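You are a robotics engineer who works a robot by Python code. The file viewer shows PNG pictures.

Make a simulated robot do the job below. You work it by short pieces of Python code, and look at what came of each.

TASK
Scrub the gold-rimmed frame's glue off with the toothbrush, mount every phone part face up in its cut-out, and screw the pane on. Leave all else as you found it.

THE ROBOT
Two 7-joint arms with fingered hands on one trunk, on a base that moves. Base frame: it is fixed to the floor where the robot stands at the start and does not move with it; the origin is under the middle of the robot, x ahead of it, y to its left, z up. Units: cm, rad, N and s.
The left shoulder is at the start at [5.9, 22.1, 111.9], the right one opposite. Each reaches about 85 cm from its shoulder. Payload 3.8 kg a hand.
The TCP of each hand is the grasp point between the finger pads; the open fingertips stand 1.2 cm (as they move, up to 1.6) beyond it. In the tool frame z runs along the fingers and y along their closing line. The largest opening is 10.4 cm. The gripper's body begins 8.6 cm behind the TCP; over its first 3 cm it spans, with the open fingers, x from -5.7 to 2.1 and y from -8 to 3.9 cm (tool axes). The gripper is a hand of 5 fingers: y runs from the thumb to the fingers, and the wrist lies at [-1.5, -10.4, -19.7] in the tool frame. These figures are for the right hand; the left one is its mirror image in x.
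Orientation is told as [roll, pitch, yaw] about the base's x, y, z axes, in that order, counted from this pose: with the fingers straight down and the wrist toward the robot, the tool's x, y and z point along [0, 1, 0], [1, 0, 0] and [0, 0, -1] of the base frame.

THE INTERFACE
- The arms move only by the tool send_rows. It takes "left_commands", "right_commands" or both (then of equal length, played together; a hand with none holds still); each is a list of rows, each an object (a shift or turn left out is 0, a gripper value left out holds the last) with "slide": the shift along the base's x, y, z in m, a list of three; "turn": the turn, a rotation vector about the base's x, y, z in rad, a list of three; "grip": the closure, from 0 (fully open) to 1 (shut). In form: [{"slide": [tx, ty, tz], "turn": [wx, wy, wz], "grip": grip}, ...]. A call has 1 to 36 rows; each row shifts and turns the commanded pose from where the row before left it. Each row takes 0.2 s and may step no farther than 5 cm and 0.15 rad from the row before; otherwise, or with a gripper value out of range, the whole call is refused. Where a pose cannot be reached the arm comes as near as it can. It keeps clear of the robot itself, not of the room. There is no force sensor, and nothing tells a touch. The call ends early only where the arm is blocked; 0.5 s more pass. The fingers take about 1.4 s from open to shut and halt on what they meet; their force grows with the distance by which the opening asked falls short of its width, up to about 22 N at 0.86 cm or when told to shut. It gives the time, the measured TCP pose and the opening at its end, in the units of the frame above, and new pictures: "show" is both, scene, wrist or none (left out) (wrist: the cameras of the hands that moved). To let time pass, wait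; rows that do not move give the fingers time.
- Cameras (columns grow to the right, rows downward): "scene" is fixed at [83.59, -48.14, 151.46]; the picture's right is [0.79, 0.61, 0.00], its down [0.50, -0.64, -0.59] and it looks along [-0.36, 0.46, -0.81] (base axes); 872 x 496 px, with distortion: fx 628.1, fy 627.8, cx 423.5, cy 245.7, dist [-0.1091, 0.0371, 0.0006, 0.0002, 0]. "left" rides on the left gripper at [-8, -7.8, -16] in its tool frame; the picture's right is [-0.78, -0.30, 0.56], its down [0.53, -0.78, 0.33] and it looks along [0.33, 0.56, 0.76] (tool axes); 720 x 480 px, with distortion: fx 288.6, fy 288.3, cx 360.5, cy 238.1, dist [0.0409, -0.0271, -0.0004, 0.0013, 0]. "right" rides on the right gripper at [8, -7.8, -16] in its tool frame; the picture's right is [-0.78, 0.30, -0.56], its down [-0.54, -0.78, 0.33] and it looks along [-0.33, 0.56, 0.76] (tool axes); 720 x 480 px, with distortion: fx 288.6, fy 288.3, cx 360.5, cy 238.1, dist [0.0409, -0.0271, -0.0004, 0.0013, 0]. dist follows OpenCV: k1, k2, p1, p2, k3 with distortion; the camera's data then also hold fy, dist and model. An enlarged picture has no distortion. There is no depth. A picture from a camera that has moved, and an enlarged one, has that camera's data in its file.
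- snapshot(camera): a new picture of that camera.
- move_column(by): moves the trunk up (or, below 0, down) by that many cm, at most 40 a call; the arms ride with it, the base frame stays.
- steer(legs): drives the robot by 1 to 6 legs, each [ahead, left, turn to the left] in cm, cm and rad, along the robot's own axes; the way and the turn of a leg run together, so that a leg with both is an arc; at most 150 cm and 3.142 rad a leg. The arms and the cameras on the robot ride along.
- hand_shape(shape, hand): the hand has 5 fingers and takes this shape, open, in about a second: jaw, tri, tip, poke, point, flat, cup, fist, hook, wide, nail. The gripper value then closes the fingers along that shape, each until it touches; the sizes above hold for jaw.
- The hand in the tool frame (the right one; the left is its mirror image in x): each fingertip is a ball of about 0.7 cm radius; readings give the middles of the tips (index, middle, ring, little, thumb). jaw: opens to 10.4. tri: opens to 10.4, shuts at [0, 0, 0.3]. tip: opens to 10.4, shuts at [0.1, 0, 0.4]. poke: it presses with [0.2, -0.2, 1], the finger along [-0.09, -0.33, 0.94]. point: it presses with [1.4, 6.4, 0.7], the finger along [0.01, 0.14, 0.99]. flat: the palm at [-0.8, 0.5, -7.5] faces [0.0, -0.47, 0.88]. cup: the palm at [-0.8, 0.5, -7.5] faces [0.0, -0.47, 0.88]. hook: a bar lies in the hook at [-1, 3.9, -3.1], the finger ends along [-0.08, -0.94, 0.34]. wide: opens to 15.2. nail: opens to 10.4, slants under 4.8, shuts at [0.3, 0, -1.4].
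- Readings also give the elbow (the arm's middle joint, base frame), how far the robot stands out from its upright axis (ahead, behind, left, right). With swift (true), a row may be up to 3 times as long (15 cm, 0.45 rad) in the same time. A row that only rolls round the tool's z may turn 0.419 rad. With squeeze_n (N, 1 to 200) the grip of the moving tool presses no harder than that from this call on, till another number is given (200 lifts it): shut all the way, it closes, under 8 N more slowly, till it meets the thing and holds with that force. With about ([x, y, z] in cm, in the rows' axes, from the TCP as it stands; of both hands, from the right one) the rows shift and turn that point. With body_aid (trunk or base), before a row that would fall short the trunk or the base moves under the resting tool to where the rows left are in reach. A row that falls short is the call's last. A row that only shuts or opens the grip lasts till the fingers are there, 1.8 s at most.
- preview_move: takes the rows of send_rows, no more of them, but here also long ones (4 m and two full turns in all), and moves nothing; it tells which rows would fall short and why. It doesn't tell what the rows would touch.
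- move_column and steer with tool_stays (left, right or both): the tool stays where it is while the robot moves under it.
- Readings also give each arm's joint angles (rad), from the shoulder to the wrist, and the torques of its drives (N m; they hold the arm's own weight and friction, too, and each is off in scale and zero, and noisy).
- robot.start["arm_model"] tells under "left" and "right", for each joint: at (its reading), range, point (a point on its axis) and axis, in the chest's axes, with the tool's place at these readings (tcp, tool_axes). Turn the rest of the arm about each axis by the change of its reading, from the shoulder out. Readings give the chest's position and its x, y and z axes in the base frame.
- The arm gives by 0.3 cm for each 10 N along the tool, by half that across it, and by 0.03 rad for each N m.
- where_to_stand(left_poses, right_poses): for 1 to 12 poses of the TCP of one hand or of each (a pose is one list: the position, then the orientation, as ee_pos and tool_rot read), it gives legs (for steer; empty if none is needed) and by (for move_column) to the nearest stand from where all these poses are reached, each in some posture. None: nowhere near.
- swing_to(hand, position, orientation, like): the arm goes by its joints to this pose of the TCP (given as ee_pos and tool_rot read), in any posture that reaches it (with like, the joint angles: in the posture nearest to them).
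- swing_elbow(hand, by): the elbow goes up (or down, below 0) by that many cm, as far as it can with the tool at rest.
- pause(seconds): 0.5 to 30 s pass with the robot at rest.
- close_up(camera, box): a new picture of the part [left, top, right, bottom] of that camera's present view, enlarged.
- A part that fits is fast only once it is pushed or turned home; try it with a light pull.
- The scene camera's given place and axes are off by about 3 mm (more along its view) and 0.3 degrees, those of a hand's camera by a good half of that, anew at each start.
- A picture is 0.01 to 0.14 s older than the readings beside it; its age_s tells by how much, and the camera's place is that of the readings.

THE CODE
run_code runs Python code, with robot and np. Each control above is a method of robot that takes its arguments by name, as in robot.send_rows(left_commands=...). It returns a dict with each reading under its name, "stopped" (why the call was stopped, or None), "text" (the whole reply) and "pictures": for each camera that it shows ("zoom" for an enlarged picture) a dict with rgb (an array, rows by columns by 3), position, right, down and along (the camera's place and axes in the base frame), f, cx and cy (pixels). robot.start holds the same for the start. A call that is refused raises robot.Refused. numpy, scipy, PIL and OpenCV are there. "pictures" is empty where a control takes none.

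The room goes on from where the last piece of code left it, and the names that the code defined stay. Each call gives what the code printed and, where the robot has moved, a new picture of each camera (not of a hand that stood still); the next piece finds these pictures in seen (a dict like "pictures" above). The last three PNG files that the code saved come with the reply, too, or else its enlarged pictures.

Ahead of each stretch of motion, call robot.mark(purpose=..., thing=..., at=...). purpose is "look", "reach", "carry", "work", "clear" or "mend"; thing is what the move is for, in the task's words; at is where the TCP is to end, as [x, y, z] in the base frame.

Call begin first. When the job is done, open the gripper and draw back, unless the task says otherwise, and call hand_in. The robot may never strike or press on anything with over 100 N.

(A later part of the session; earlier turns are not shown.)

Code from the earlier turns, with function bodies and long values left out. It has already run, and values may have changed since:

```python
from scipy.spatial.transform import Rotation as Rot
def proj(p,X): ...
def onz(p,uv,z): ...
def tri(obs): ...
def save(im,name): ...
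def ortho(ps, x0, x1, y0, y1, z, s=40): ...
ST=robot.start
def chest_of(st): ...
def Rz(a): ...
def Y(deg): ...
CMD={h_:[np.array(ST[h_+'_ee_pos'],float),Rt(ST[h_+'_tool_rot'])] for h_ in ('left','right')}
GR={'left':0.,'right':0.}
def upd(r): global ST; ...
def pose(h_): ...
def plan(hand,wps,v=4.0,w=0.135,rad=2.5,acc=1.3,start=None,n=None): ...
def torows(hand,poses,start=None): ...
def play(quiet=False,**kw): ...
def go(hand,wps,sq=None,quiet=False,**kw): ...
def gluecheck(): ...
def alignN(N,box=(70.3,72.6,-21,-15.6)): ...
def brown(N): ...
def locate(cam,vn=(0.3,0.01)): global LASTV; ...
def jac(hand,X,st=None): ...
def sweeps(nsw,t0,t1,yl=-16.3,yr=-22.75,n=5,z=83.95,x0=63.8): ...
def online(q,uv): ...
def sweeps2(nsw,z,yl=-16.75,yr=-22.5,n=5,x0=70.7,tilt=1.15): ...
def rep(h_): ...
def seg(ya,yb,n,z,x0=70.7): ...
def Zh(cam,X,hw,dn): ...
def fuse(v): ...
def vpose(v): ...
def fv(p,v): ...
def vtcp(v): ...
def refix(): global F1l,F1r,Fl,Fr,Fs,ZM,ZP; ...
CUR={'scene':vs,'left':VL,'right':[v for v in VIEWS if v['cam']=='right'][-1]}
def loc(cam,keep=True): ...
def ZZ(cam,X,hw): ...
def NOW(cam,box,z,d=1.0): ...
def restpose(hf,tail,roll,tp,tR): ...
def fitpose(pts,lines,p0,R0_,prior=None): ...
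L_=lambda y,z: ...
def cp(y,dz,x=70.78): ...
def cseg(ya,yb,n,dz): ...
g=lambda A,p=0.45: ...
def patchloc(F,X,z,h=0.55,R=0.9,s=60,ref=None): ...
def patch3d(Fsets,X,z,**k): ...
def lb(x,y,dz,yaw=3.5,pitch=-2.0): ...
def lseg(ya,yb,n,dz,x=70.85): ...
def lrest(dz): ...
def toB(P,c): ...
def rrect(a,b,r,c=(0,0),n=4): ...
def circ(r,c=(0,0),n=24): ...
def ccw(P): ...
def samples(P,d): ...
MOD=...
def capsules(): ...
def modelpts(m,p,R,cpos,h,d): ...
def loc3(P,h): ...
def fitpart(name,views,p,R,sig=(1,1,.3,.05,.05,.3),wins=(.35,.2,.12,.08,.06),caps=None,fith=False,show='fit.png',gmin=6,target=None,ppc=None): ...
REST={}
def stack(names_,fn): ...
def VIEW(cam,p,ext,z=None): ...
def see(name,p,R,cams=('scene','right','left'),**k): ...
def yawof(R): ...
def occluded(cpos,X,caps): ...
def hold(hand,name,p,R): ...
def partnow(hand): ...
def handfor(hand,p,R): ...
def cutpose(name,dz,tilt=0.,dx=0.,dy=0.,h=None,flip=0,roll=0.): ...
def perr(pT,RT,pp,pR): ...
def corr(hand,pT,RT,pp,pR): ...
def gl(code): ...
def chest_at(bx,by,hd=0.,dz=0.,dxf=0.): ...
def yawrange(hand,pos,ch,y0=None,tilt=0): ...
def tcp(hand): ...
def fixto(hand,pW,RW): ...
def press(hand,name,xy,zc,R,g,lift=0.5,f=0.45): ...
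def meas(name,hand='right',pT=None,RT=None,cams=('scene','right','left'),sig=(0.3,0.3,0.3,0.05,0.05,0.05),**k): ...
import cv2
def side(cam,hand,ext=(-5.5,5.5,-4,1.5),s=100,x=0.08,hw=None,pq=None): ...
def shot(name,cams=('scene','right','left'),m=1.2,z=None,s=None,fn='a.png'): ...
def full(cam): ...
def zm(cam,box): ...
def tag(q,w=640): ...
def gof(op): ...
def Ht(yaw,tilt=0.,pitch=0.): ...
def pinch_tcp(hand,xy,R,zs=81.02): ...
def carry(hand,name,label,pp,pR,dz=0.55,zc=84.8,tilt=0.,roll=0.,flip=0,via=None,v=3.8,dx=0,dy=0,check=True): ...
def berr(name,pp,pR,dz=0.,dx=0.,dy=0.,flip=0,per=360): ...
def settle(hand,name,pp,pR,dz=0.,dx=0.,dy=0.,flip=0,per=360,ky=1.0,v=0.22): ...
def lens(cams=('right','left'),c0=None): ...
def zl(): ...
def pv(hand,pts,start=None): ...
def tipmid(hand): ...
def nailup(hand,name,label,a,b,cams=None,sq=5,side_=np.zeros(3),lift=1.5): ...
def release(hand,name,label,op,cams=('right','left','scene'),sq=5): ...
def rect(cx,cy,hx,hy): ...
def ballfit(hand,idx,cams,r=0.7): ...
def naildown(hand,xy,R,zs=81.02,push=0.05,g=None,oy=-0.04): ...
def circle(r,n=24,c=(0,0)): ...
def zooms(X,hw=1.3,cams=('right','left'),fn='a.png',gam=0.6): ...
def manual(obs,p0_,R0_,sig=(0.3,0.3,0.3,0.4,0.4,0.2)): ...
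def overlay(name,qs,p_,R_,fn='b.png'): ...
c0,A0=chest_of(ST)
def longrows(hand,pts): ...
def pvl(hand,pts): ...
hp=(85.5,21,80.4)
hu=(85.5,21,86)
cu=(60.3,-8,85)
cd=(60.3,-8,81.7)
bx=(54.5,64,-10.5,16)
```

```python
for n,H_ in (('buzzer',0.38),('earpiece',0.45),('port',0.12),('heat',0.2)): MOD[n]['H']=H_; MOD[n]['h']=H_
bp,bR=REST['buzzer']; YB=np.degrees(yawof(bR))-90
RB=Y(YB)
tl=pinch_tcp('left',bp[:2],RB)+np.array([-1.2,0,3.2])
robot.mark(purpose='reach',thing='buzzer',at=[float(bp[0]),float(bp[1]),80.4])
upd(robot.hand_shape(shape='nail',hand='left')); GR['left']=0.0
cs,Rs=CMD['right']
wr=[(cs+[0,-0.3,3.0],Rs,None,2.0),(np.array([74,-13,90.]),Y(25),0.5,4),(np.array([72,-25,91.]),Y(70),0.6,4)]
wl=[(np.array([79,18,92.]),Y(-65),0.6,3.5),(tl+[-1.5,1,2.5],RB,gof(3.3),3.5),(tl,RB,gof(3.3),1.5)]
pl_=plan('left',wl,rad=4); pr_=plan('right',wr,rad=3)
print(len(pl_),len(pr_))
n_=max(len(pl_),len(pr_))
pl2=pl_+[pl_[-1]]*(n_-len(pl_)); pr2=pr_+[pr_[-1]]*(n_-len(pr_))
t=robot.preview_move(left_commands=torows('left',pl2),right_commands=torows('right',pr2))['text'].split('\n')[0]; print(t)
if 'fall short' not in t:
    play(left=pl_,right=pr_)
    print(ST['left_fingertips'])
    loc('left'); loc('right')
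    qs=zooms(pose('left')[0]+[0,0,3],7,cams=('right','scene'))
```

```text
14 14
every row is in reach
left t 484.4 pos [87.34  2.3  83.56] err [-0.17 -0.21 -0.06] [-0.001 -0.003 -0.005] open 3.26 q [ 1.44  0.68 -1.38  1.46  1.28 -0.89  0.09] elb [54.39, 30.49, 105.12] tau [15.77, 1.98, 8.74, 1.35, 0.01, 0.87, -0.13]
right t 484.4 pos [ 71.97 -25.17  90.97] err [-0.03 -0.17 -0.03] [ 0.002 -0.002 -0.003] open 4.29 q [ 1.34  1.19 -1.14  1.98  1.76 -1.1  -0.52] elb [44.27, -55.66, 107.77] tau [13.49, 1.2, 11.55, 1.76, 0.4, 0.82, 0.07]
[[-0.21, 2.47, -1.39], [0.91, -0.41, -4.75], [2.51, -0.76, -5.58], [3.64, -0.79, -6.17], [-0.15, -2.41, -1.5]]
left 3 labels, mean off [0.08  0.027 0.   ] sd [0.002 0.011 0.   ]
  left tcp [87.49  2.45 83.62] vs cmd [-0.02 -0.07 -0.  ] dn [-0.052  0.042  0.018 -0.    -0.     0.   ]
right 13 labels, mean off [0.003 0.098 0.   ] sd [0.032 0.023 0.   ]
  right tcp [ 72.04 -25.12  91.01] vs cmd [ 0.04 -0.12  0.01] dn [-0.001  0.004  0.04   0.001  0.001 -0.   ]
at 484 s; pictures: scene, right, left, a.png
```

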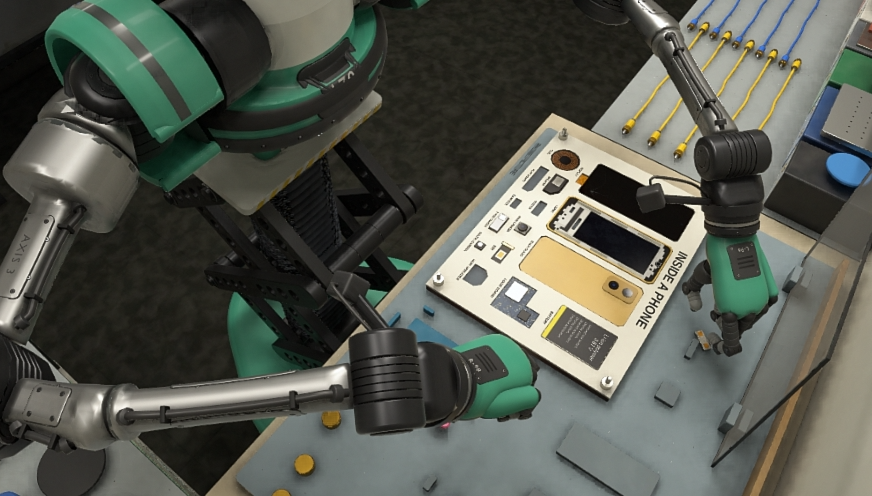

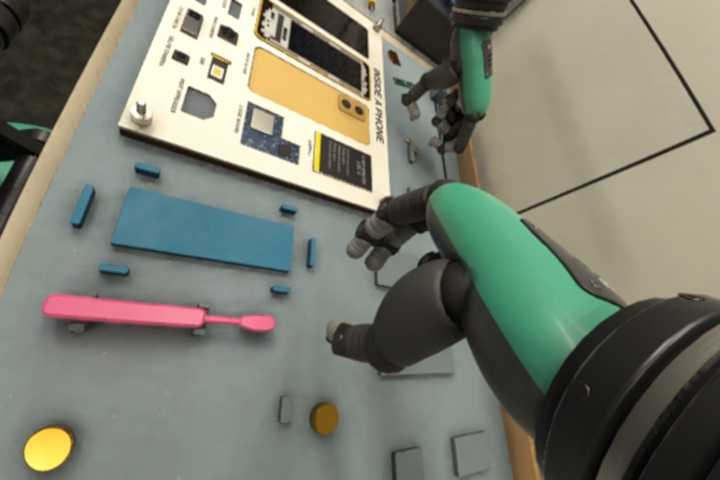

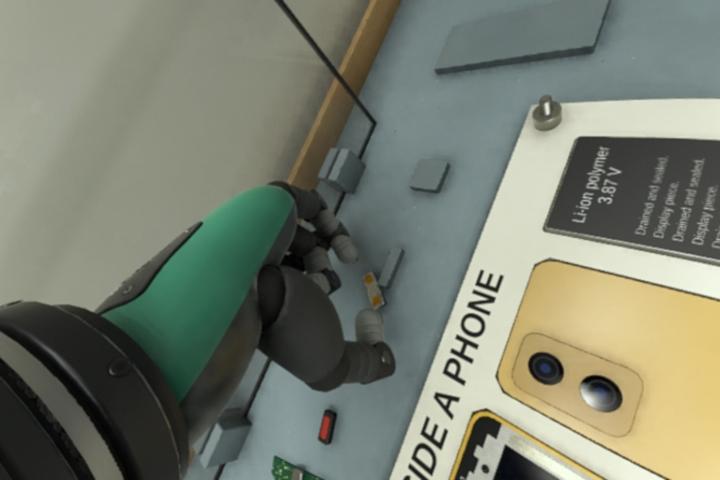

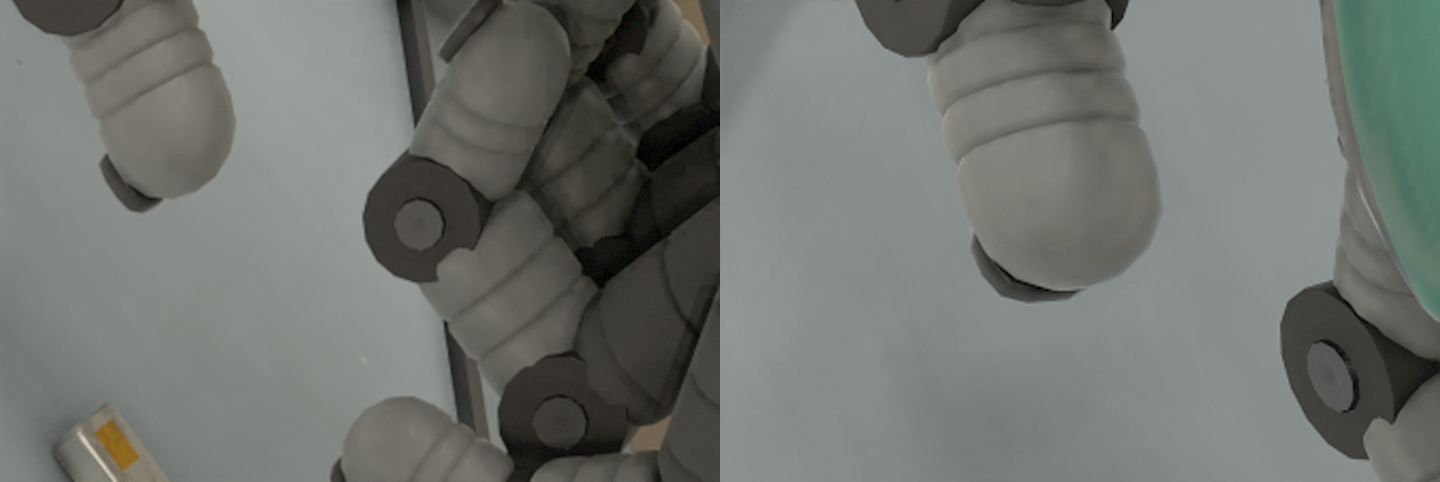

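```python
qa=fv(zm('right',[360,50,540,170]),CUR['right']); qb=fv(zm('scene',[640,240,850,380]),CUR['scene'])
def drawplane(q,im):
    # pane's near face lines at some heights
    for z in (81.05,84,87,90,93):
        P=np.array([[96.0-0.028*(y+11.9)-0.027*(z-81),y,z] for y in np.linspace(-5,12,18)])
        u=proj(q,P)
        for k,uu in enumerate(u): cv2.circle(im,(int(uu[0]),int(uu[1])),2,(255,0,0) if k!=5 else (0,255,255),-1)
    return im
ims=[drawplane(q,q['rgb'].copy()) for q in (qa,qb)]
h_=min(i.shape[0] for i in ims)
save(np.hstack([i[:h_] for i in ims]),'a.png'); print([i.shape for i in ims])
```

```text
[(482, 720, 3), (500, 872, 3)]
at 484 s; pictures: a.png
```

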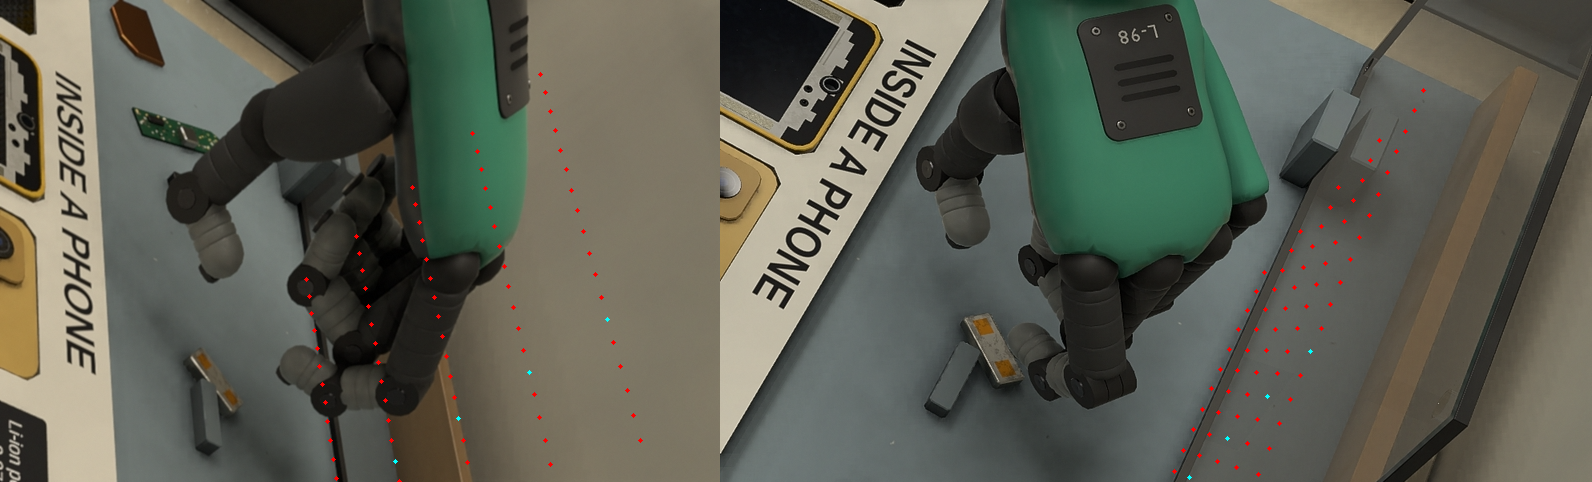

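```python
for nm,uv,z in (('little knuckle',(548,195),90.8),('ring',(510,245),91),('index PIP',(416,388),86.3)):
    for dz in (-1.5,0,1.5): print(nm,np.round(onz(qb,np.array([uv],float),z+dz),2))
pt,Qt=vtcp(CUR['left'])
for nm,a_,b_ in (('idx DIP',(328,400),(1044-720,386)),('idx PIP',(397,397),(1080-720,388)),('thumb IP',(184,200),(929-720,172)),('mid DIP',(306,285),(1029-720,266))):
    X,e=tri([(qa,np.array([a_],float)),(qb,np.array([b_],float))]); print(nm,np.round(Qt.T@(X-pt),2),np.round(e,2))
bp,bR=see('buzzer',bp,bR,sig=(0.3,0.3,0.05,0.001,0.001,0.1),wins=(0.2,0.12,0.08,0.06),show='b.png')
save(side('left','left',ext=(-7,7,-5,1),s=90,x=-0.2,hw=None),'a.png') if False else None
```

```text
little knuckle [[92.94  8.09 89.3 ]]
little knuckle [[92.71  6.74 90.8 ]]
little knuckle [[92.47  5.4  92.3 ]]
ring [[92.59  5.17 89.5 ]]
ring [[92.36  3.89 91.  ]]
ring [[92.14  2.61 92.5 ]]
index PIP [[92.77  1.56 84.8 ]]
index PIP [[92.56  0.45 86.3 ]]
index PIP [[92.34 -0.65 87.8 ]]
idx DIP [-0.64  4.   -1.64] [0.06 0.06]
idx PIP [-0.99  5.26 -3.96] [0. 0.]
thumb IP [-0.63 -4.72 -1.81] [0.03 0.03]
mid DIP [ 0.15  0.29 -3.15] [0.02 0.02]
buzzer p [88.561  2.445 81.327] rpy [-1.200e-01  5.000e-02  5.122e+01] h 0.38 sd [0.006 0.007 0.009] [0.06 0.06 0.28] inl [48, 49, 11, 36, 22]
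at 484 s; pictures: b.png
```

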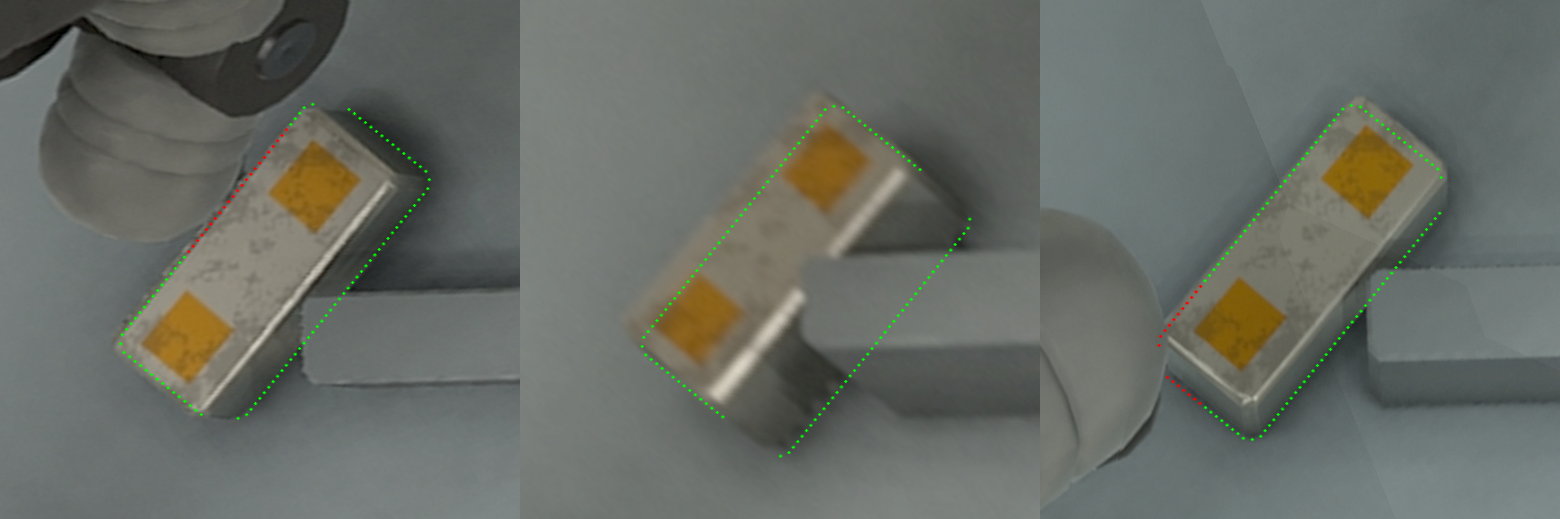

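```python
MOD['buzzer']['H']=MOD['buzzer']['h']=0.48
sq_=np.array([[.285,.285],[-.285,.285],[-.285,-.285],[.285,-.285]])
MOD['buzzer']['inner']=[(sq_+[0,0.87],0.0),(sq_+[0,-0.87],0.0)]
bp,bR=see('buzzer',np.array([88.53,2.40,81.5]),Rz(np.radians(50.5)),sig=(0.1,0.1,0.03,0.001,0.001,0.05),wins=(0.1,0.08,0.05),show='b.png')
YB=np.degrees(yawof(bR))-90; RB=Y(YB)
m_=tipmid('left'); off=np.array([m_[0],0.03,-0.7])
tg=np.array([bp[0],bp[1],81.02+0.2])-RB@off
c_,R_=fixto('left',tg,RB)
t0=np.array(ST['left_joint torques'])
go('left',[(c_+[0,0,1.6],R_,gof(3.25),0.9),(c_+[0,0,0.4],R_,gof(3.2),0.6),(c_,R_,gof(3.2),0.3)],rad=0.4)
print(np.round(np.array(ST['left_joint torques'])-t0,1),ST['left_fingertips'])
loc('left'); pt,Qt=vtcp(CUR['left'])
a,b=see('buzzer',bp,bR,cams=('left',),sig=(0.2,0.2,0.001,0.001,0.001,0.05),wins=(0.15,0.1,0.06),show='b.png')
print('part in tool',(Qt.T@(a-pt)).round(2))
qs=zooms(bp,2.2,cams=('left','right'))
```

```text
buzzer p [88.548  2.408 81.47 ] rpy [-0.000e+00  1.000e-02  4.956e+01] h 0.48 sd [0.004 0.004 0.006] [0.06 0.06 0.22] inl [83, 123, 21, 33, 42, 18]
left t 485.8 pos [88.62  2.61 80.4 ] err [-0.04 -0.02 -0.12] [ 0.002 -0.002 -0.002] open 3.26 q [ 1.4   0.63 -1.39  1.35  1.3  -0.84  0.  ] elb [55.14, 29.62, 103.66] tau [16.34, 1.89, 8.24, 1.22, 0.04, 0.89, -0.11]
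[ 0.6 -0.1 -0.5 -0.1  0.   0.   0. ] [[-0.21, 2.47, -1.39], [0.91, -0.41, -4.75], [2.51, -0.76, -5.58], [3.64, -0.79, -6.17], [-0.15, -2.41, -1.5]]
left 2 labels, mean off [0.089 0.173 0.   ] sd [0.003 0.018 0.   ]
  left tcp [88.66  2.65 80.47] vs cmd [-0.    0.02 -0.05] dn [ 0.042 -0.045  0.013  0.     0.    -0.   ]
buzzer p [88.573  2.402 81.47 ] rpy [-1.000e-02  2.000e-02  4.999e+01] h 0.48 sd [0.005 0.005 0.001] [0.06 0.06 0.26] inl [21, 20, 73, 17]
part in tool [-0.24  0.09 -1.  ]
at 486 s; pictures: scene, left, b.png, a.png
```

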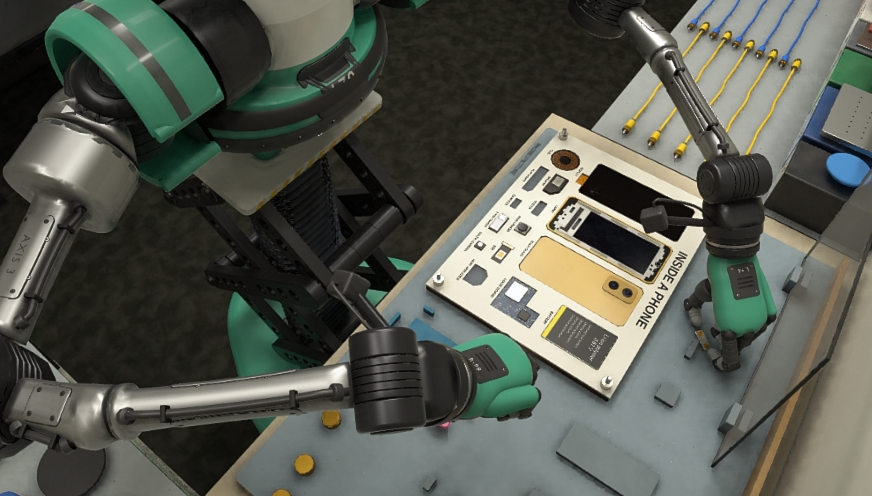

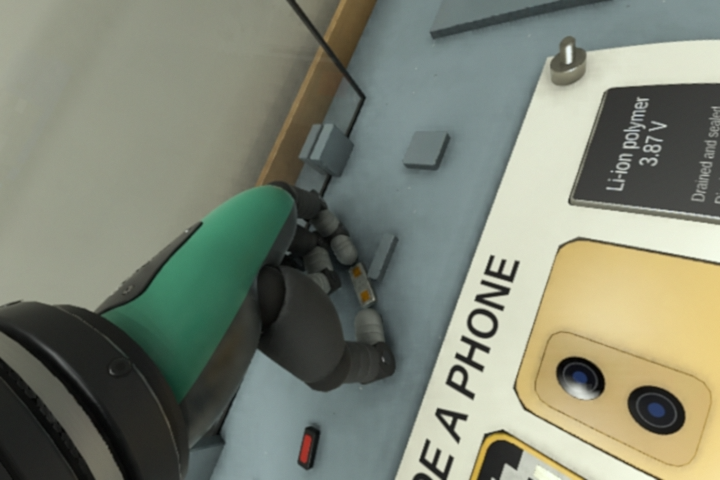

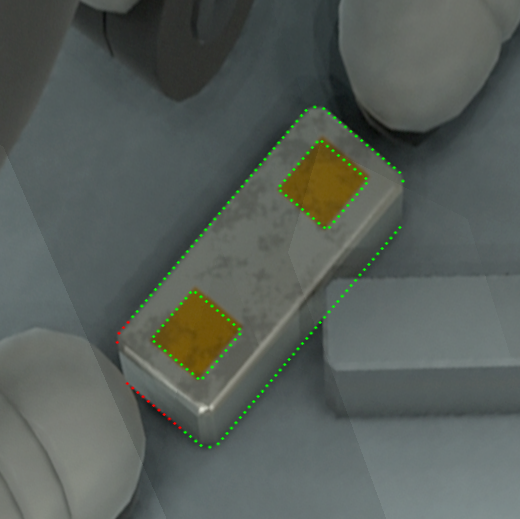

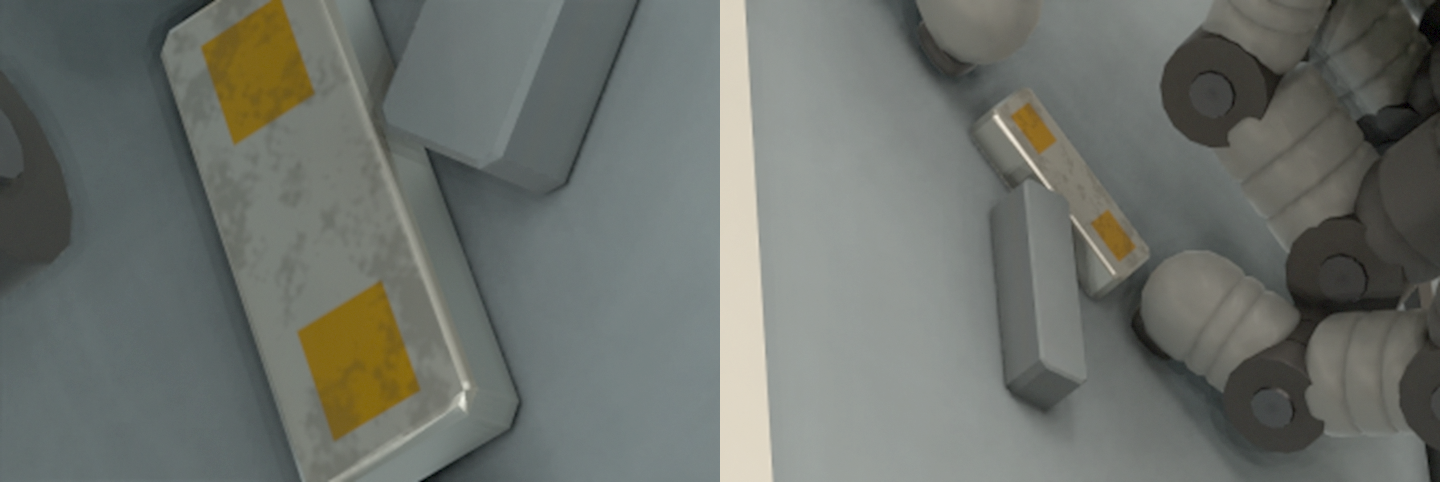

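```python
pp,pR=nailup('left','buzzer','buzzer',a,b,cams=('left','right','scene'),side_=np.array([-0.2,0.2,0]))
```

```text
left t 487.1 pos [88.6   2.6  80.47] err [-0.06 -0.03 -0.05] [ 0.002 -0.002 -0.002] open 2.25 q [ 1.4   0.63 -1.39  1.35  1.3  -0.84  0.  ] elb [54.97, 29.59, 103.85] tau [16.05, 1.91, 7.76, 1.09, 0.13, 0.61, -0.19]
tips [[-0.26, 1.82, -1.3], [0.95, -0.4, -5.33], [2.5, -0.7, -6.07], [3.58, -0.84, -6.54], [-0.21, -2.1, -1.42]]
left 2 labels, mean off [0.109 0.108 0.   ] sd [0.001 0.015 0.   ]
  left tcp [88.65  2.65 80.54] vs cmd [-0.01  0.01  0.02] dn [ 0.031 -0.015  0.002  0.     0.    -0.   ]
buzzer p [88.399  2.5   81.47 ] rpy [-0.000e+00  2.000e-02  4.997e+01] h 0.48 sd [0.008 0.007 0.001] [0.06 0.06 0.41] inl [16, 17, 46]
left t 488.1 pos [88.2   2.76 82.08] err [-0.26 -0.07  0.06] [ 0.002 -0.002 -0.002] open 2.2 q [ 1.42  0.65 -1.37  1.39  1.3  -0.88  0.02] elb [54.71, 29.75, 104.24] tau [16.75, 2.01, 8.64, 1.17, 0.16, 0.72, -0.15]
[[-0.28, 1.85, -1.24], [0.96, -0.34, -5.73], [2.47, -0.49, -6.39], [3.79, -0.64, -6.88], [-0.32, -2.15, -1.42]]
left 3 labels, mean off [ 0.003 -0.074  0.   ] sd [0.003 0.009 0.   ]
  left tcp [88.35  2.8  82.11] vs cmd [-0.11 -0.03  0.09] dn [-0.076  0.033  0.042 -0.    -0.     0.   ]
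buzzer p [88.032  2.656 82.889] rpy [ 2.00e-02 -6.95e+00  4.83e+01] h 0.48 sd [0.005 0.005 0.005] [0.45 0.43 0.33] inl [52, 19, 24, 1, 119, 102]
 in hand:  to go [ 0.075 -0.004  0.151] [-5.19  4.53  1.68]
at 488 s; pictures: scene, left, a.png, fit.png
```

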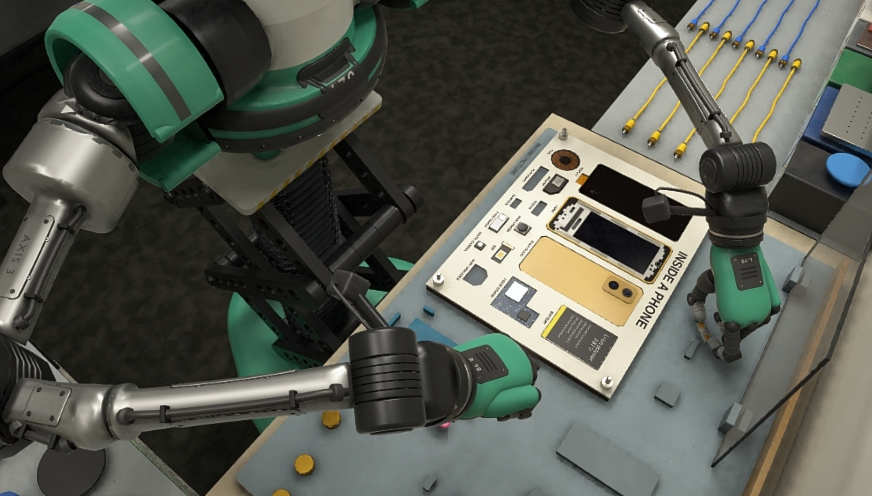

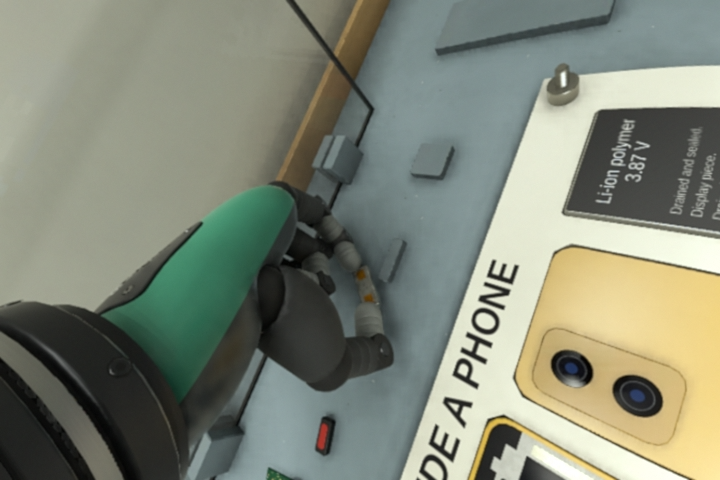

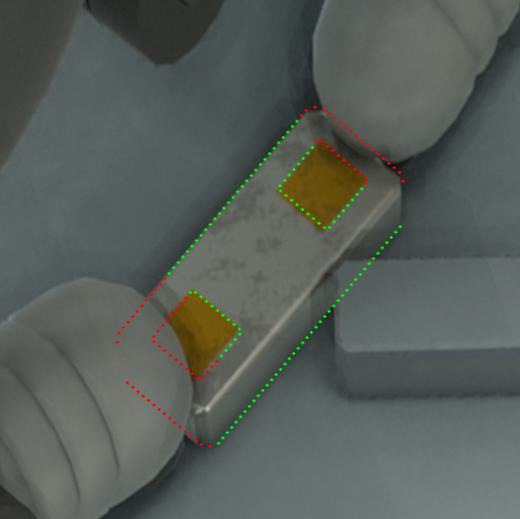

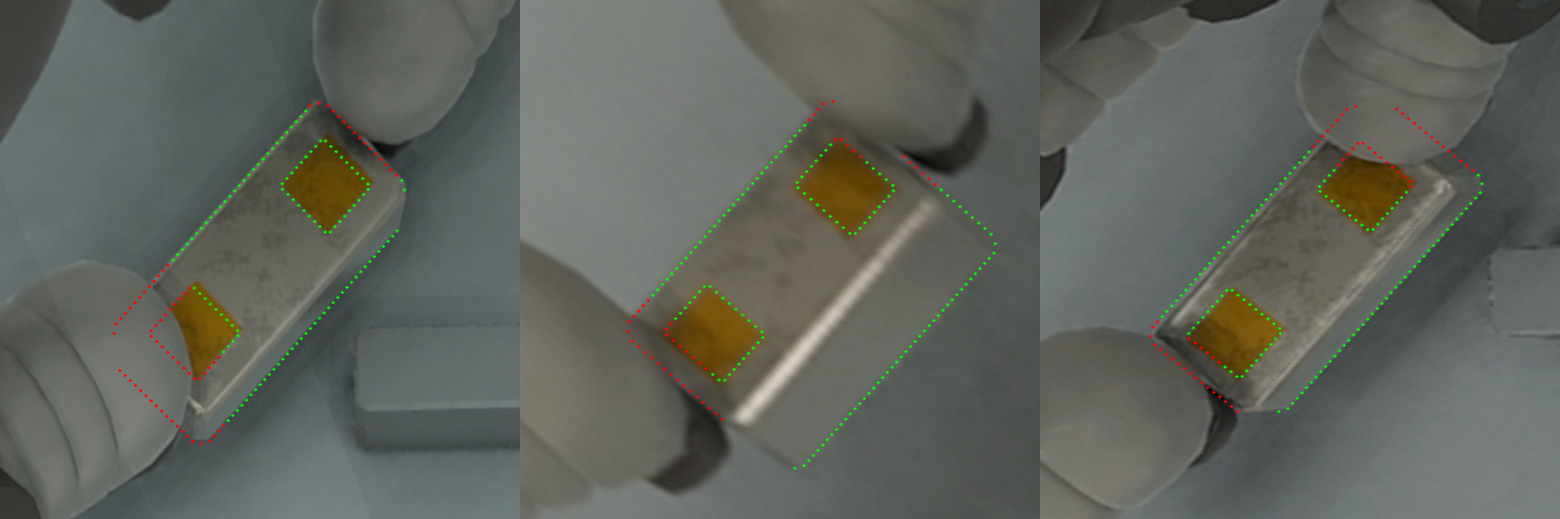

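```python
r_=carry('left','buzzer','buzzer',pp,pR,dz=0.6,zc=84.8)
pT,RT=r_
print(ST['left_fingertips'])
pp,pR=meas('buzzer','left',pT,RT,sig=(0.15,0.15,0.15,0.08,0.08,0.05),wins=(0.2,0.12,0.08,0.05),show='b.png')
berr('buzzer',pp,pR,0.0)
```

```text
every row is in reach
left t 491.0 pos [60.91  6.94 82.54] err [-0.09 -0.04  0.06] [ 0.004 -0.002 -0.005] open 2.2 q [ 1.25  1.24 -1.35  2.15  1.82 -1.02 -0.76] elb [41.56, 41.19, 106.8] tau [8.75, 3.85, 7.66, 1.24, 0.57, 0.55, -0.12]
[[-0.28, 1.85, -1.24], [0.96, -0.34, -5.73], [2.47, -0.49, -6.39], [3.79, -0.64, -6.88], [-0.32, -2.15, -1.42]]
left 10 labels, mean off [0.119 0.108 0.   ] sd [0.011 0.028 0.   ]
  left tcp [60.87  7.07 82.52] vs cmd [-0.13  0.09  0.04] dn [ 0.065 -0.012 -0.06   0.001  0.     0.   ]
buzzer p [60.713  7.071 83.108] rpy [ 0.82 -1.14  1.24] h 0.48 sd [0.037 0.045 0.1  ] [1.44 1.25 0.52] inl [44, 1, 46]
 in hand:  to go [-0.074  0.132  0.228] [-0.69  1.21  0.18]
 target:  to go [-0.053  0.016  0.272] [-0.85  1.12  0.37]
  bottom to go [-0.063  0.008 -0.328] yaw 0.38
at 491 s; pictures: scene, left, b.png
```

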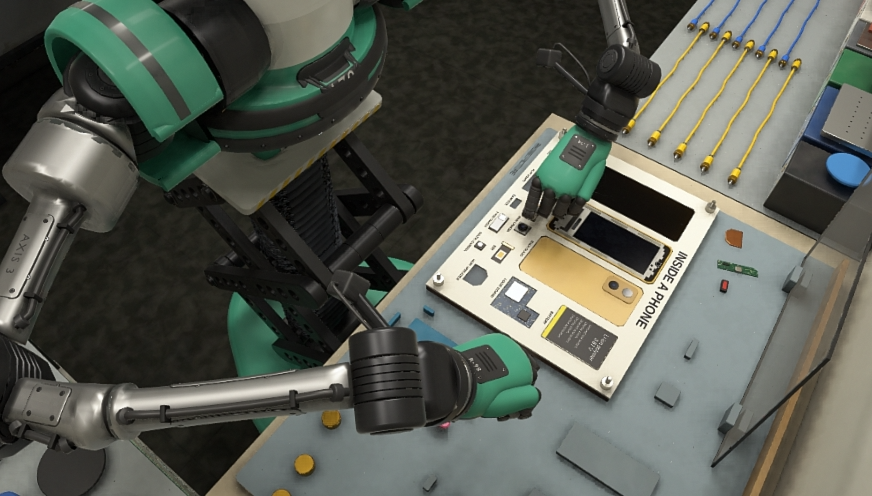

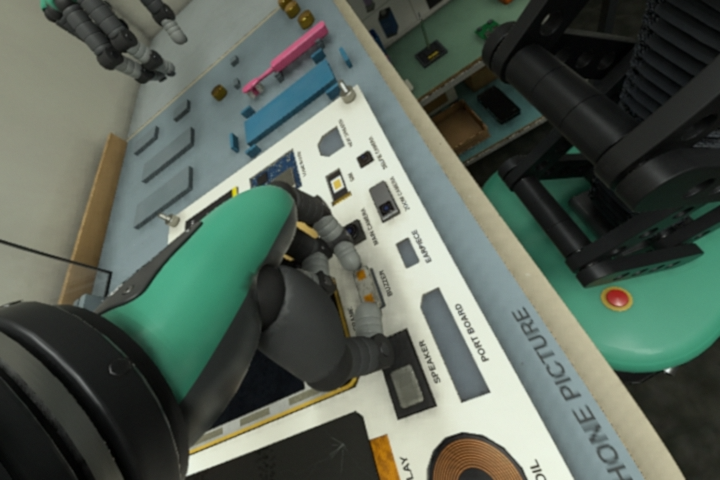

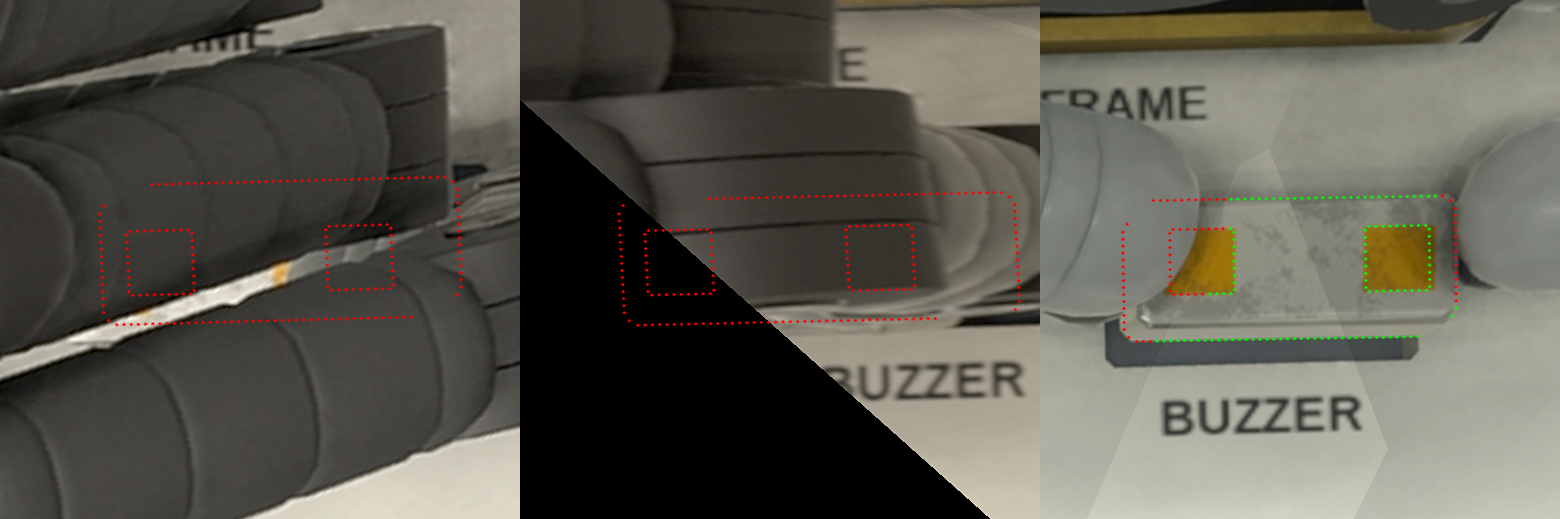

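```python
pn,Rn=partnow('left'); print(pn.round(3))
pp,pR=see('buzzer',pn,Rn,cams=('left',),sig=(0.06,0.06,0.01,0.02,0.02,0.03),wins=(0.08,0.06,0.05),show='b.png')
berr('buzzer',pp,pR,0.0)
qs=zooms(pn,3.0,cams=('right','scene'))
overlay('buzzer',qs,pp,pR,fn='a.png')
```

```text
[60.635  7.201 83.336]
buzzer p [60.636  7.168 83.335] rpy [ 0.92 -0.78  1.14] h 0.48 sd [0.006 0.01  0.01 ] [0.91 0.86 0.41] inl [41, 46]
  bottom to go [ 0.017 -0.089 -0.555] yaw 0.47
at 491 s; pictures: b.png, a.png
```

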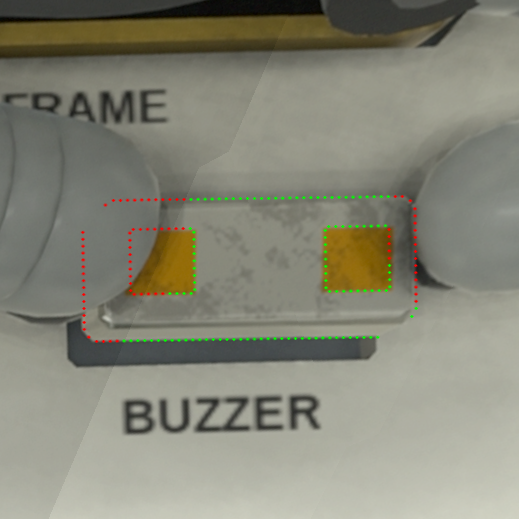

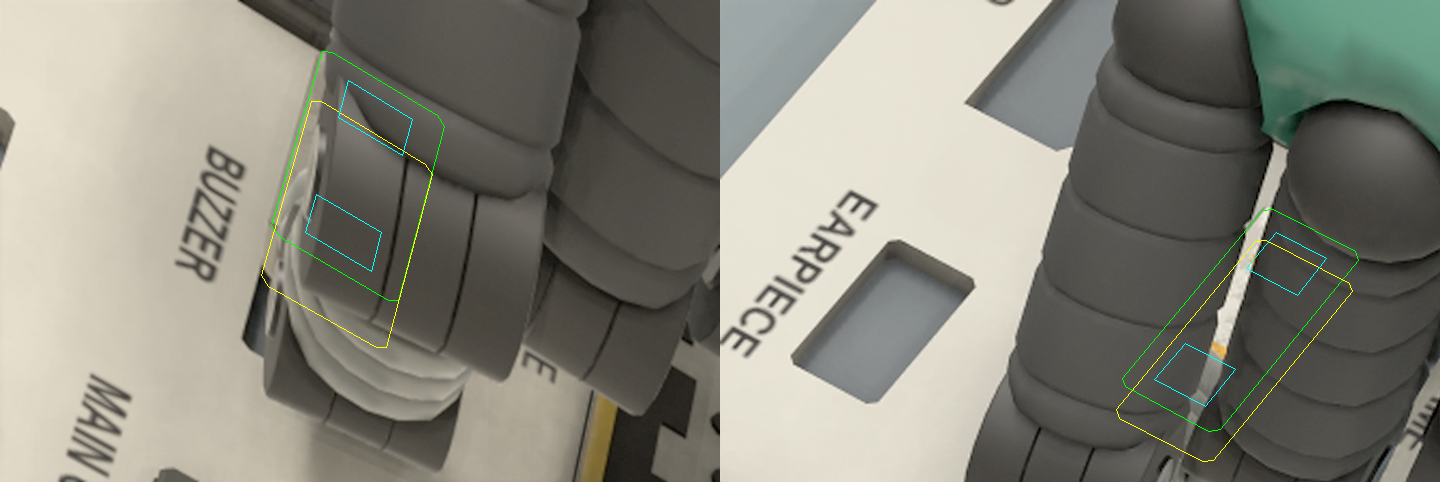

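```python
hold('left','buzzer',pp,pR)
t0=np.array(ST['left_joint torques'])
settle('left','buzzer',pp,pR,dz=0.05,dy=-0.02)
print(np.round(np.array(ST['left_joint torques'])-t0,1))
def chk(hand,name,dz=0.,cams=None,s=130,**k):
    loc(hand); pn,Rn=partnow(hand); print('  predicted',pn.round(3),end=''); berr(name,pn,Rn,dz,**k)
    a,b=see(name,pn,Rn,cams=cams or (hand,),sig=(0.06,0.06,0.015,0.02,0.02,0.03),wins=(0.07,0.05,0.04),show='b.png')
    berr(name,a,b,dz,**k); return a,b
pp,pR=chk('left','buzzer')
shot('buzzer',cams=('left','right'),m=0.8,z=82.3,s=150)
```

```text
bottom to go [ 0.017 -0.109 -0.505] yaw 0.47
left t 491.8 pos [60.91  7.09 82.09] err [-0.1   0.22  0.12] [ 0.004 -0.003 -0.004] open 2.2 q [ 1.24  1.24 -1.35  2.15  1.81 -1.01 -0.75] elb [41.71, 41.42, 106.64] tau [8.46, 3.81, 7.4, 1.28, 0.59, 0.55, -0.18]
[-0.3 -0.  -0.3  0.   0.   0.  -0.1]
left 10 labels, mean off [0.123 0.013 0.   ] sd [0.013 0.028 0.   ]
  left tcp [60.94  7.   82.12] vs cmd [-0.08  0.13  0.14] dn [ 0.024 -0.061  0.051  0.    -0.    -0.   ]
  predicted [60.709  7.1   82.929]  bottom to go [-0.056 -0.022 -0.149] yaw -0.04
buzzer p [60.711  7.098 82.925] rpy [ 1.65 -1.43  1.99] h 0.48 sd [0.007 0.011 0.015] [0.88 0.85 0.41] inl [41, 51]
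  bottom to go [-0.063 -0.026 -0.146] yaw -0.38
at 492 s; pictures: scene, left, b.png, a.png
```

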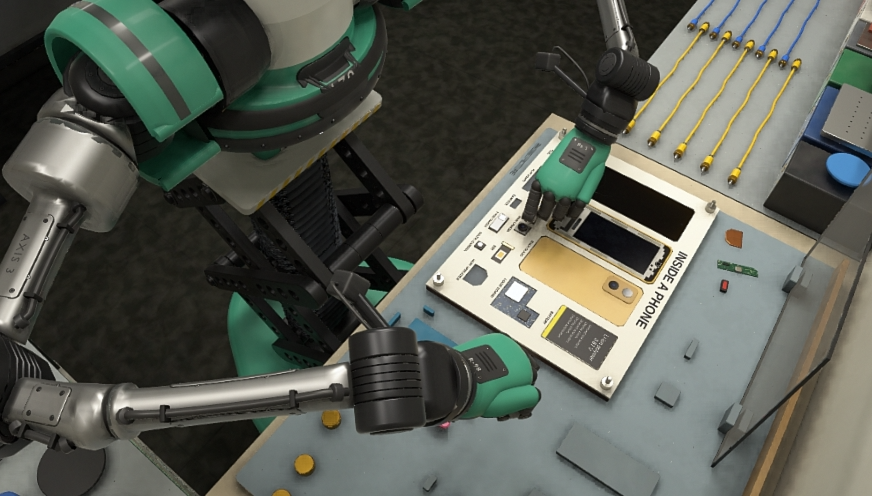

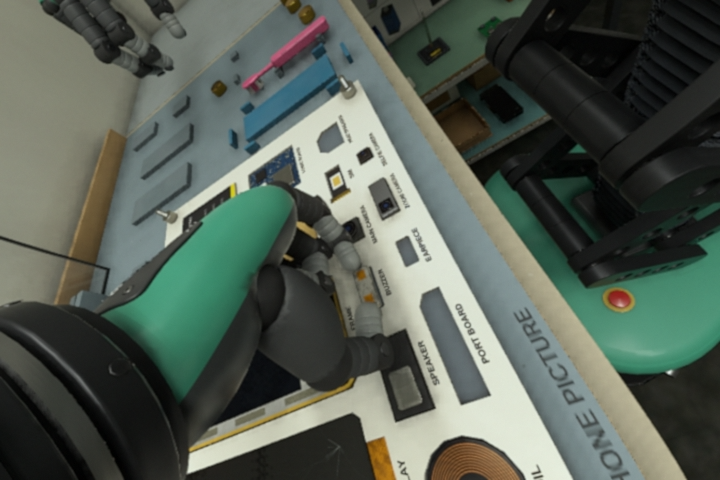

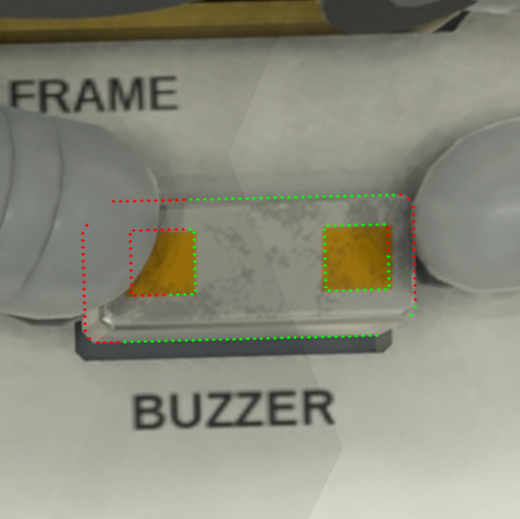

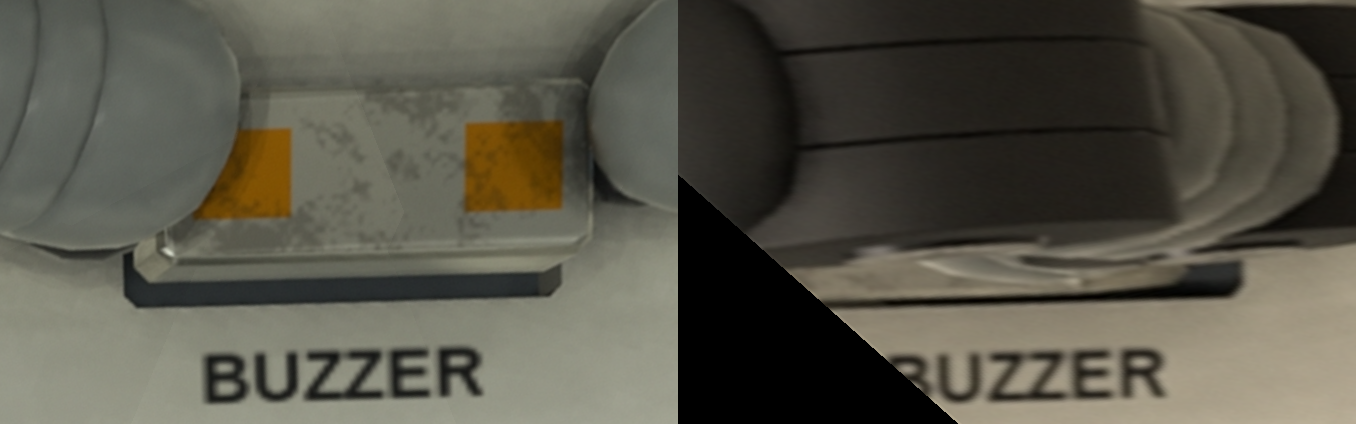

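```python
cs,Rs=CMD['left']; t0=np.array(ST['left_joint torques'])
go('left',[(cs+np.array([-0.025,-0.065,-0.1]),Rs,None,0.15),(cs+np.array([-0.025,-0.065,-0.27]),Rs,None,0.15)],rad=0.04)
print(np.round(np.array(ST['left_joint torques'])-t0,1))
pp,pR=chk('left','buzzer')
shot('buzzer',cams=('left','right'),m=0.8,z=82.3,s=150)
```

```text
left t 492.4 pos [61.06  6.85 81.81] err [0.07 0.04 0.11] [ 0.004 -0.003 -0.004] open 2.2 q [ 1.24  1.23 -1.36  2.14  1.81 -1.   -0.75] elb [42.02, 41.08, 106.4] tau [8.7, 4.16, 7.22, 1.24, 0.52, 0.56, -0.21]
[ 0.2  0.4 -0.2 -0.  -0.1  0.  -0. ]
left 10 labels, mean off [0.152 0.046 0.   ] sd [0.004 0.004 0.   ]
  left tcp [61.02  6.84 81.83] vs cmd [0.03 0.03 0.12] dn [ 0.067 -0.064 -0.02   0.     0.    -0.   ]
  predicted [60.791  6.938 82.637]  bottom to go [-0.139  0.14   0.143] yaw -0.02
buzzer p [60.787  6.919 82.637] rpy [0.37 0.16 1.76] h 0.48 sd [0.008 0.01  0.015] [0.77 0.96 0.4 ] inl [40, 1, 55]
  bottom to go [-0.126  0.164  0.143] yaw -0.14
at 492 s; pictures: scene, b.png, a.png
```

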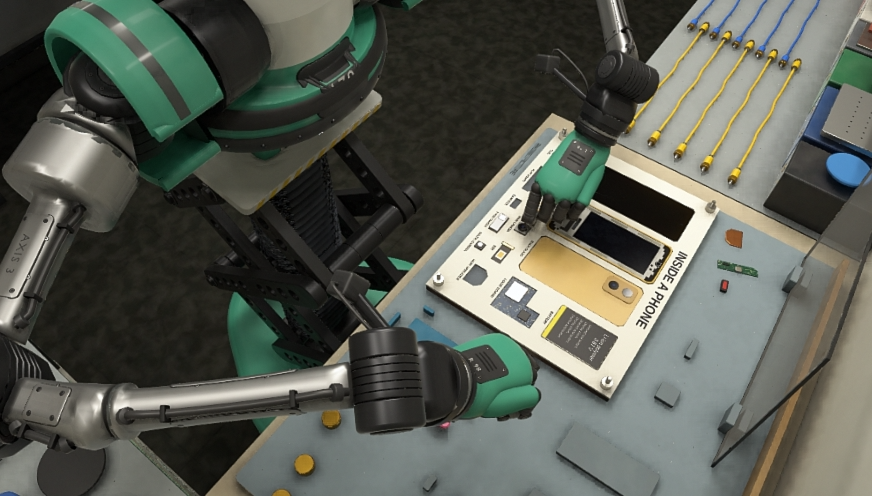

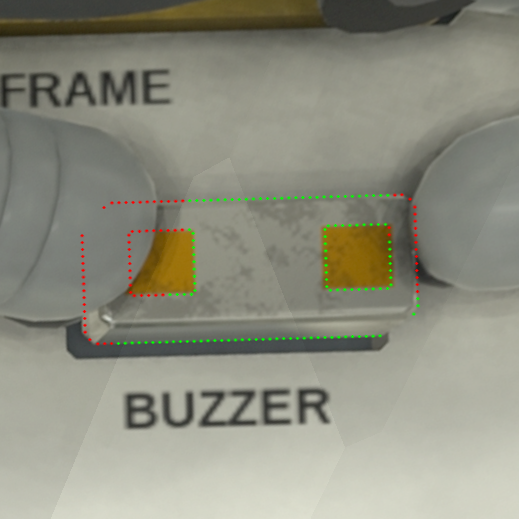

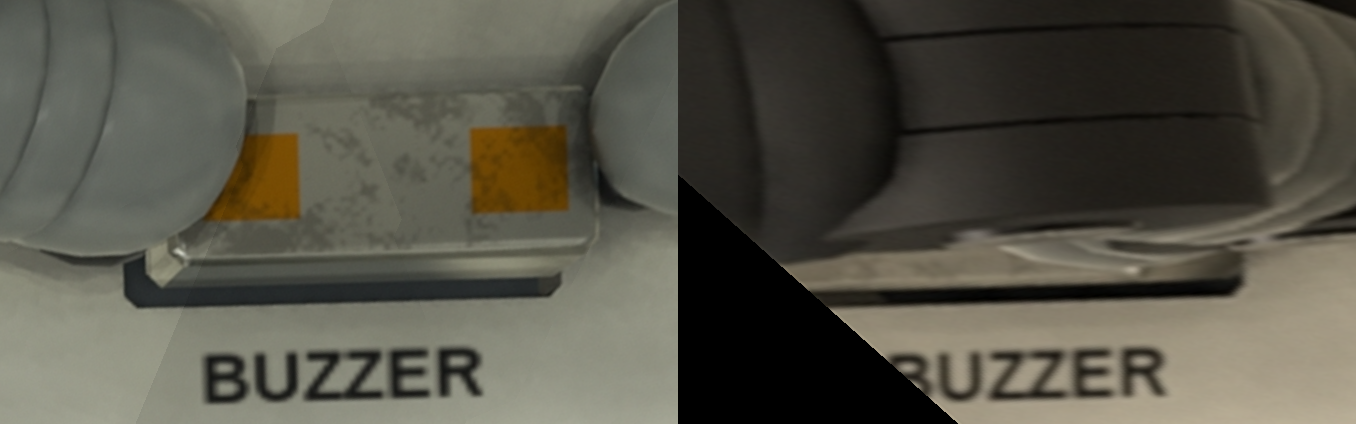

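```python
cs,Rs=CMD['left']; t0=np.array(ST['left_joint torques'])
go('left',[(cs+np.array([-0.075,0.11,-0.02]),Rs,None,0.12)])
print(np.round(np.array(ST['left_joint torques'])-t0,1))
pp,pR=chk('left','buzzer')
shot('buzzer',cams=('left','right'),m=0.8,z=82.3,s=150)
```

```text
left t 493.0 pos [61.    6.82 81.81] err [ 0.09 -0.1   0.13] [ 0.003 -0.003 -0.004] open 2.22 q [ 1.23  1.24 -1.36  2.14  1.8  -1.   -0.75] elb [42.02, 41.08, 106.4] tau [8.17, 4.24, 7.03, 1.71, 0.66, 0.43, -0.15]
[-0.5  0.1 -0.2  0.5  0.1 -0.1  0.1]
left 10 labels, mean off [ 0.117 -0.005  0.   ] sd [0.013 0.033 0.   ]
  left tcp [60.91  6.86 81.69] vs cmd [-0.   -0.06  0.  ] dn [ 0.114 -0.01   0.047 -0.     0.    -0.   ]
  predicted [60.682  6.96  82.498]  bottom to go [-0.03   0.118  0.282] yaw -0.03
buzzer p [60.685  6.956 82.495] rpy [ 0.43 -1.54  1.52] h 0.48 sd [0.007 0.01  0.015] [0.76 0.84 0.39] inl [41, 2, 50]
  bottom to go [-0.039  0.127  0.285] yaw 0.1
at 493 s; pictures: scene, b.png, a.png
```

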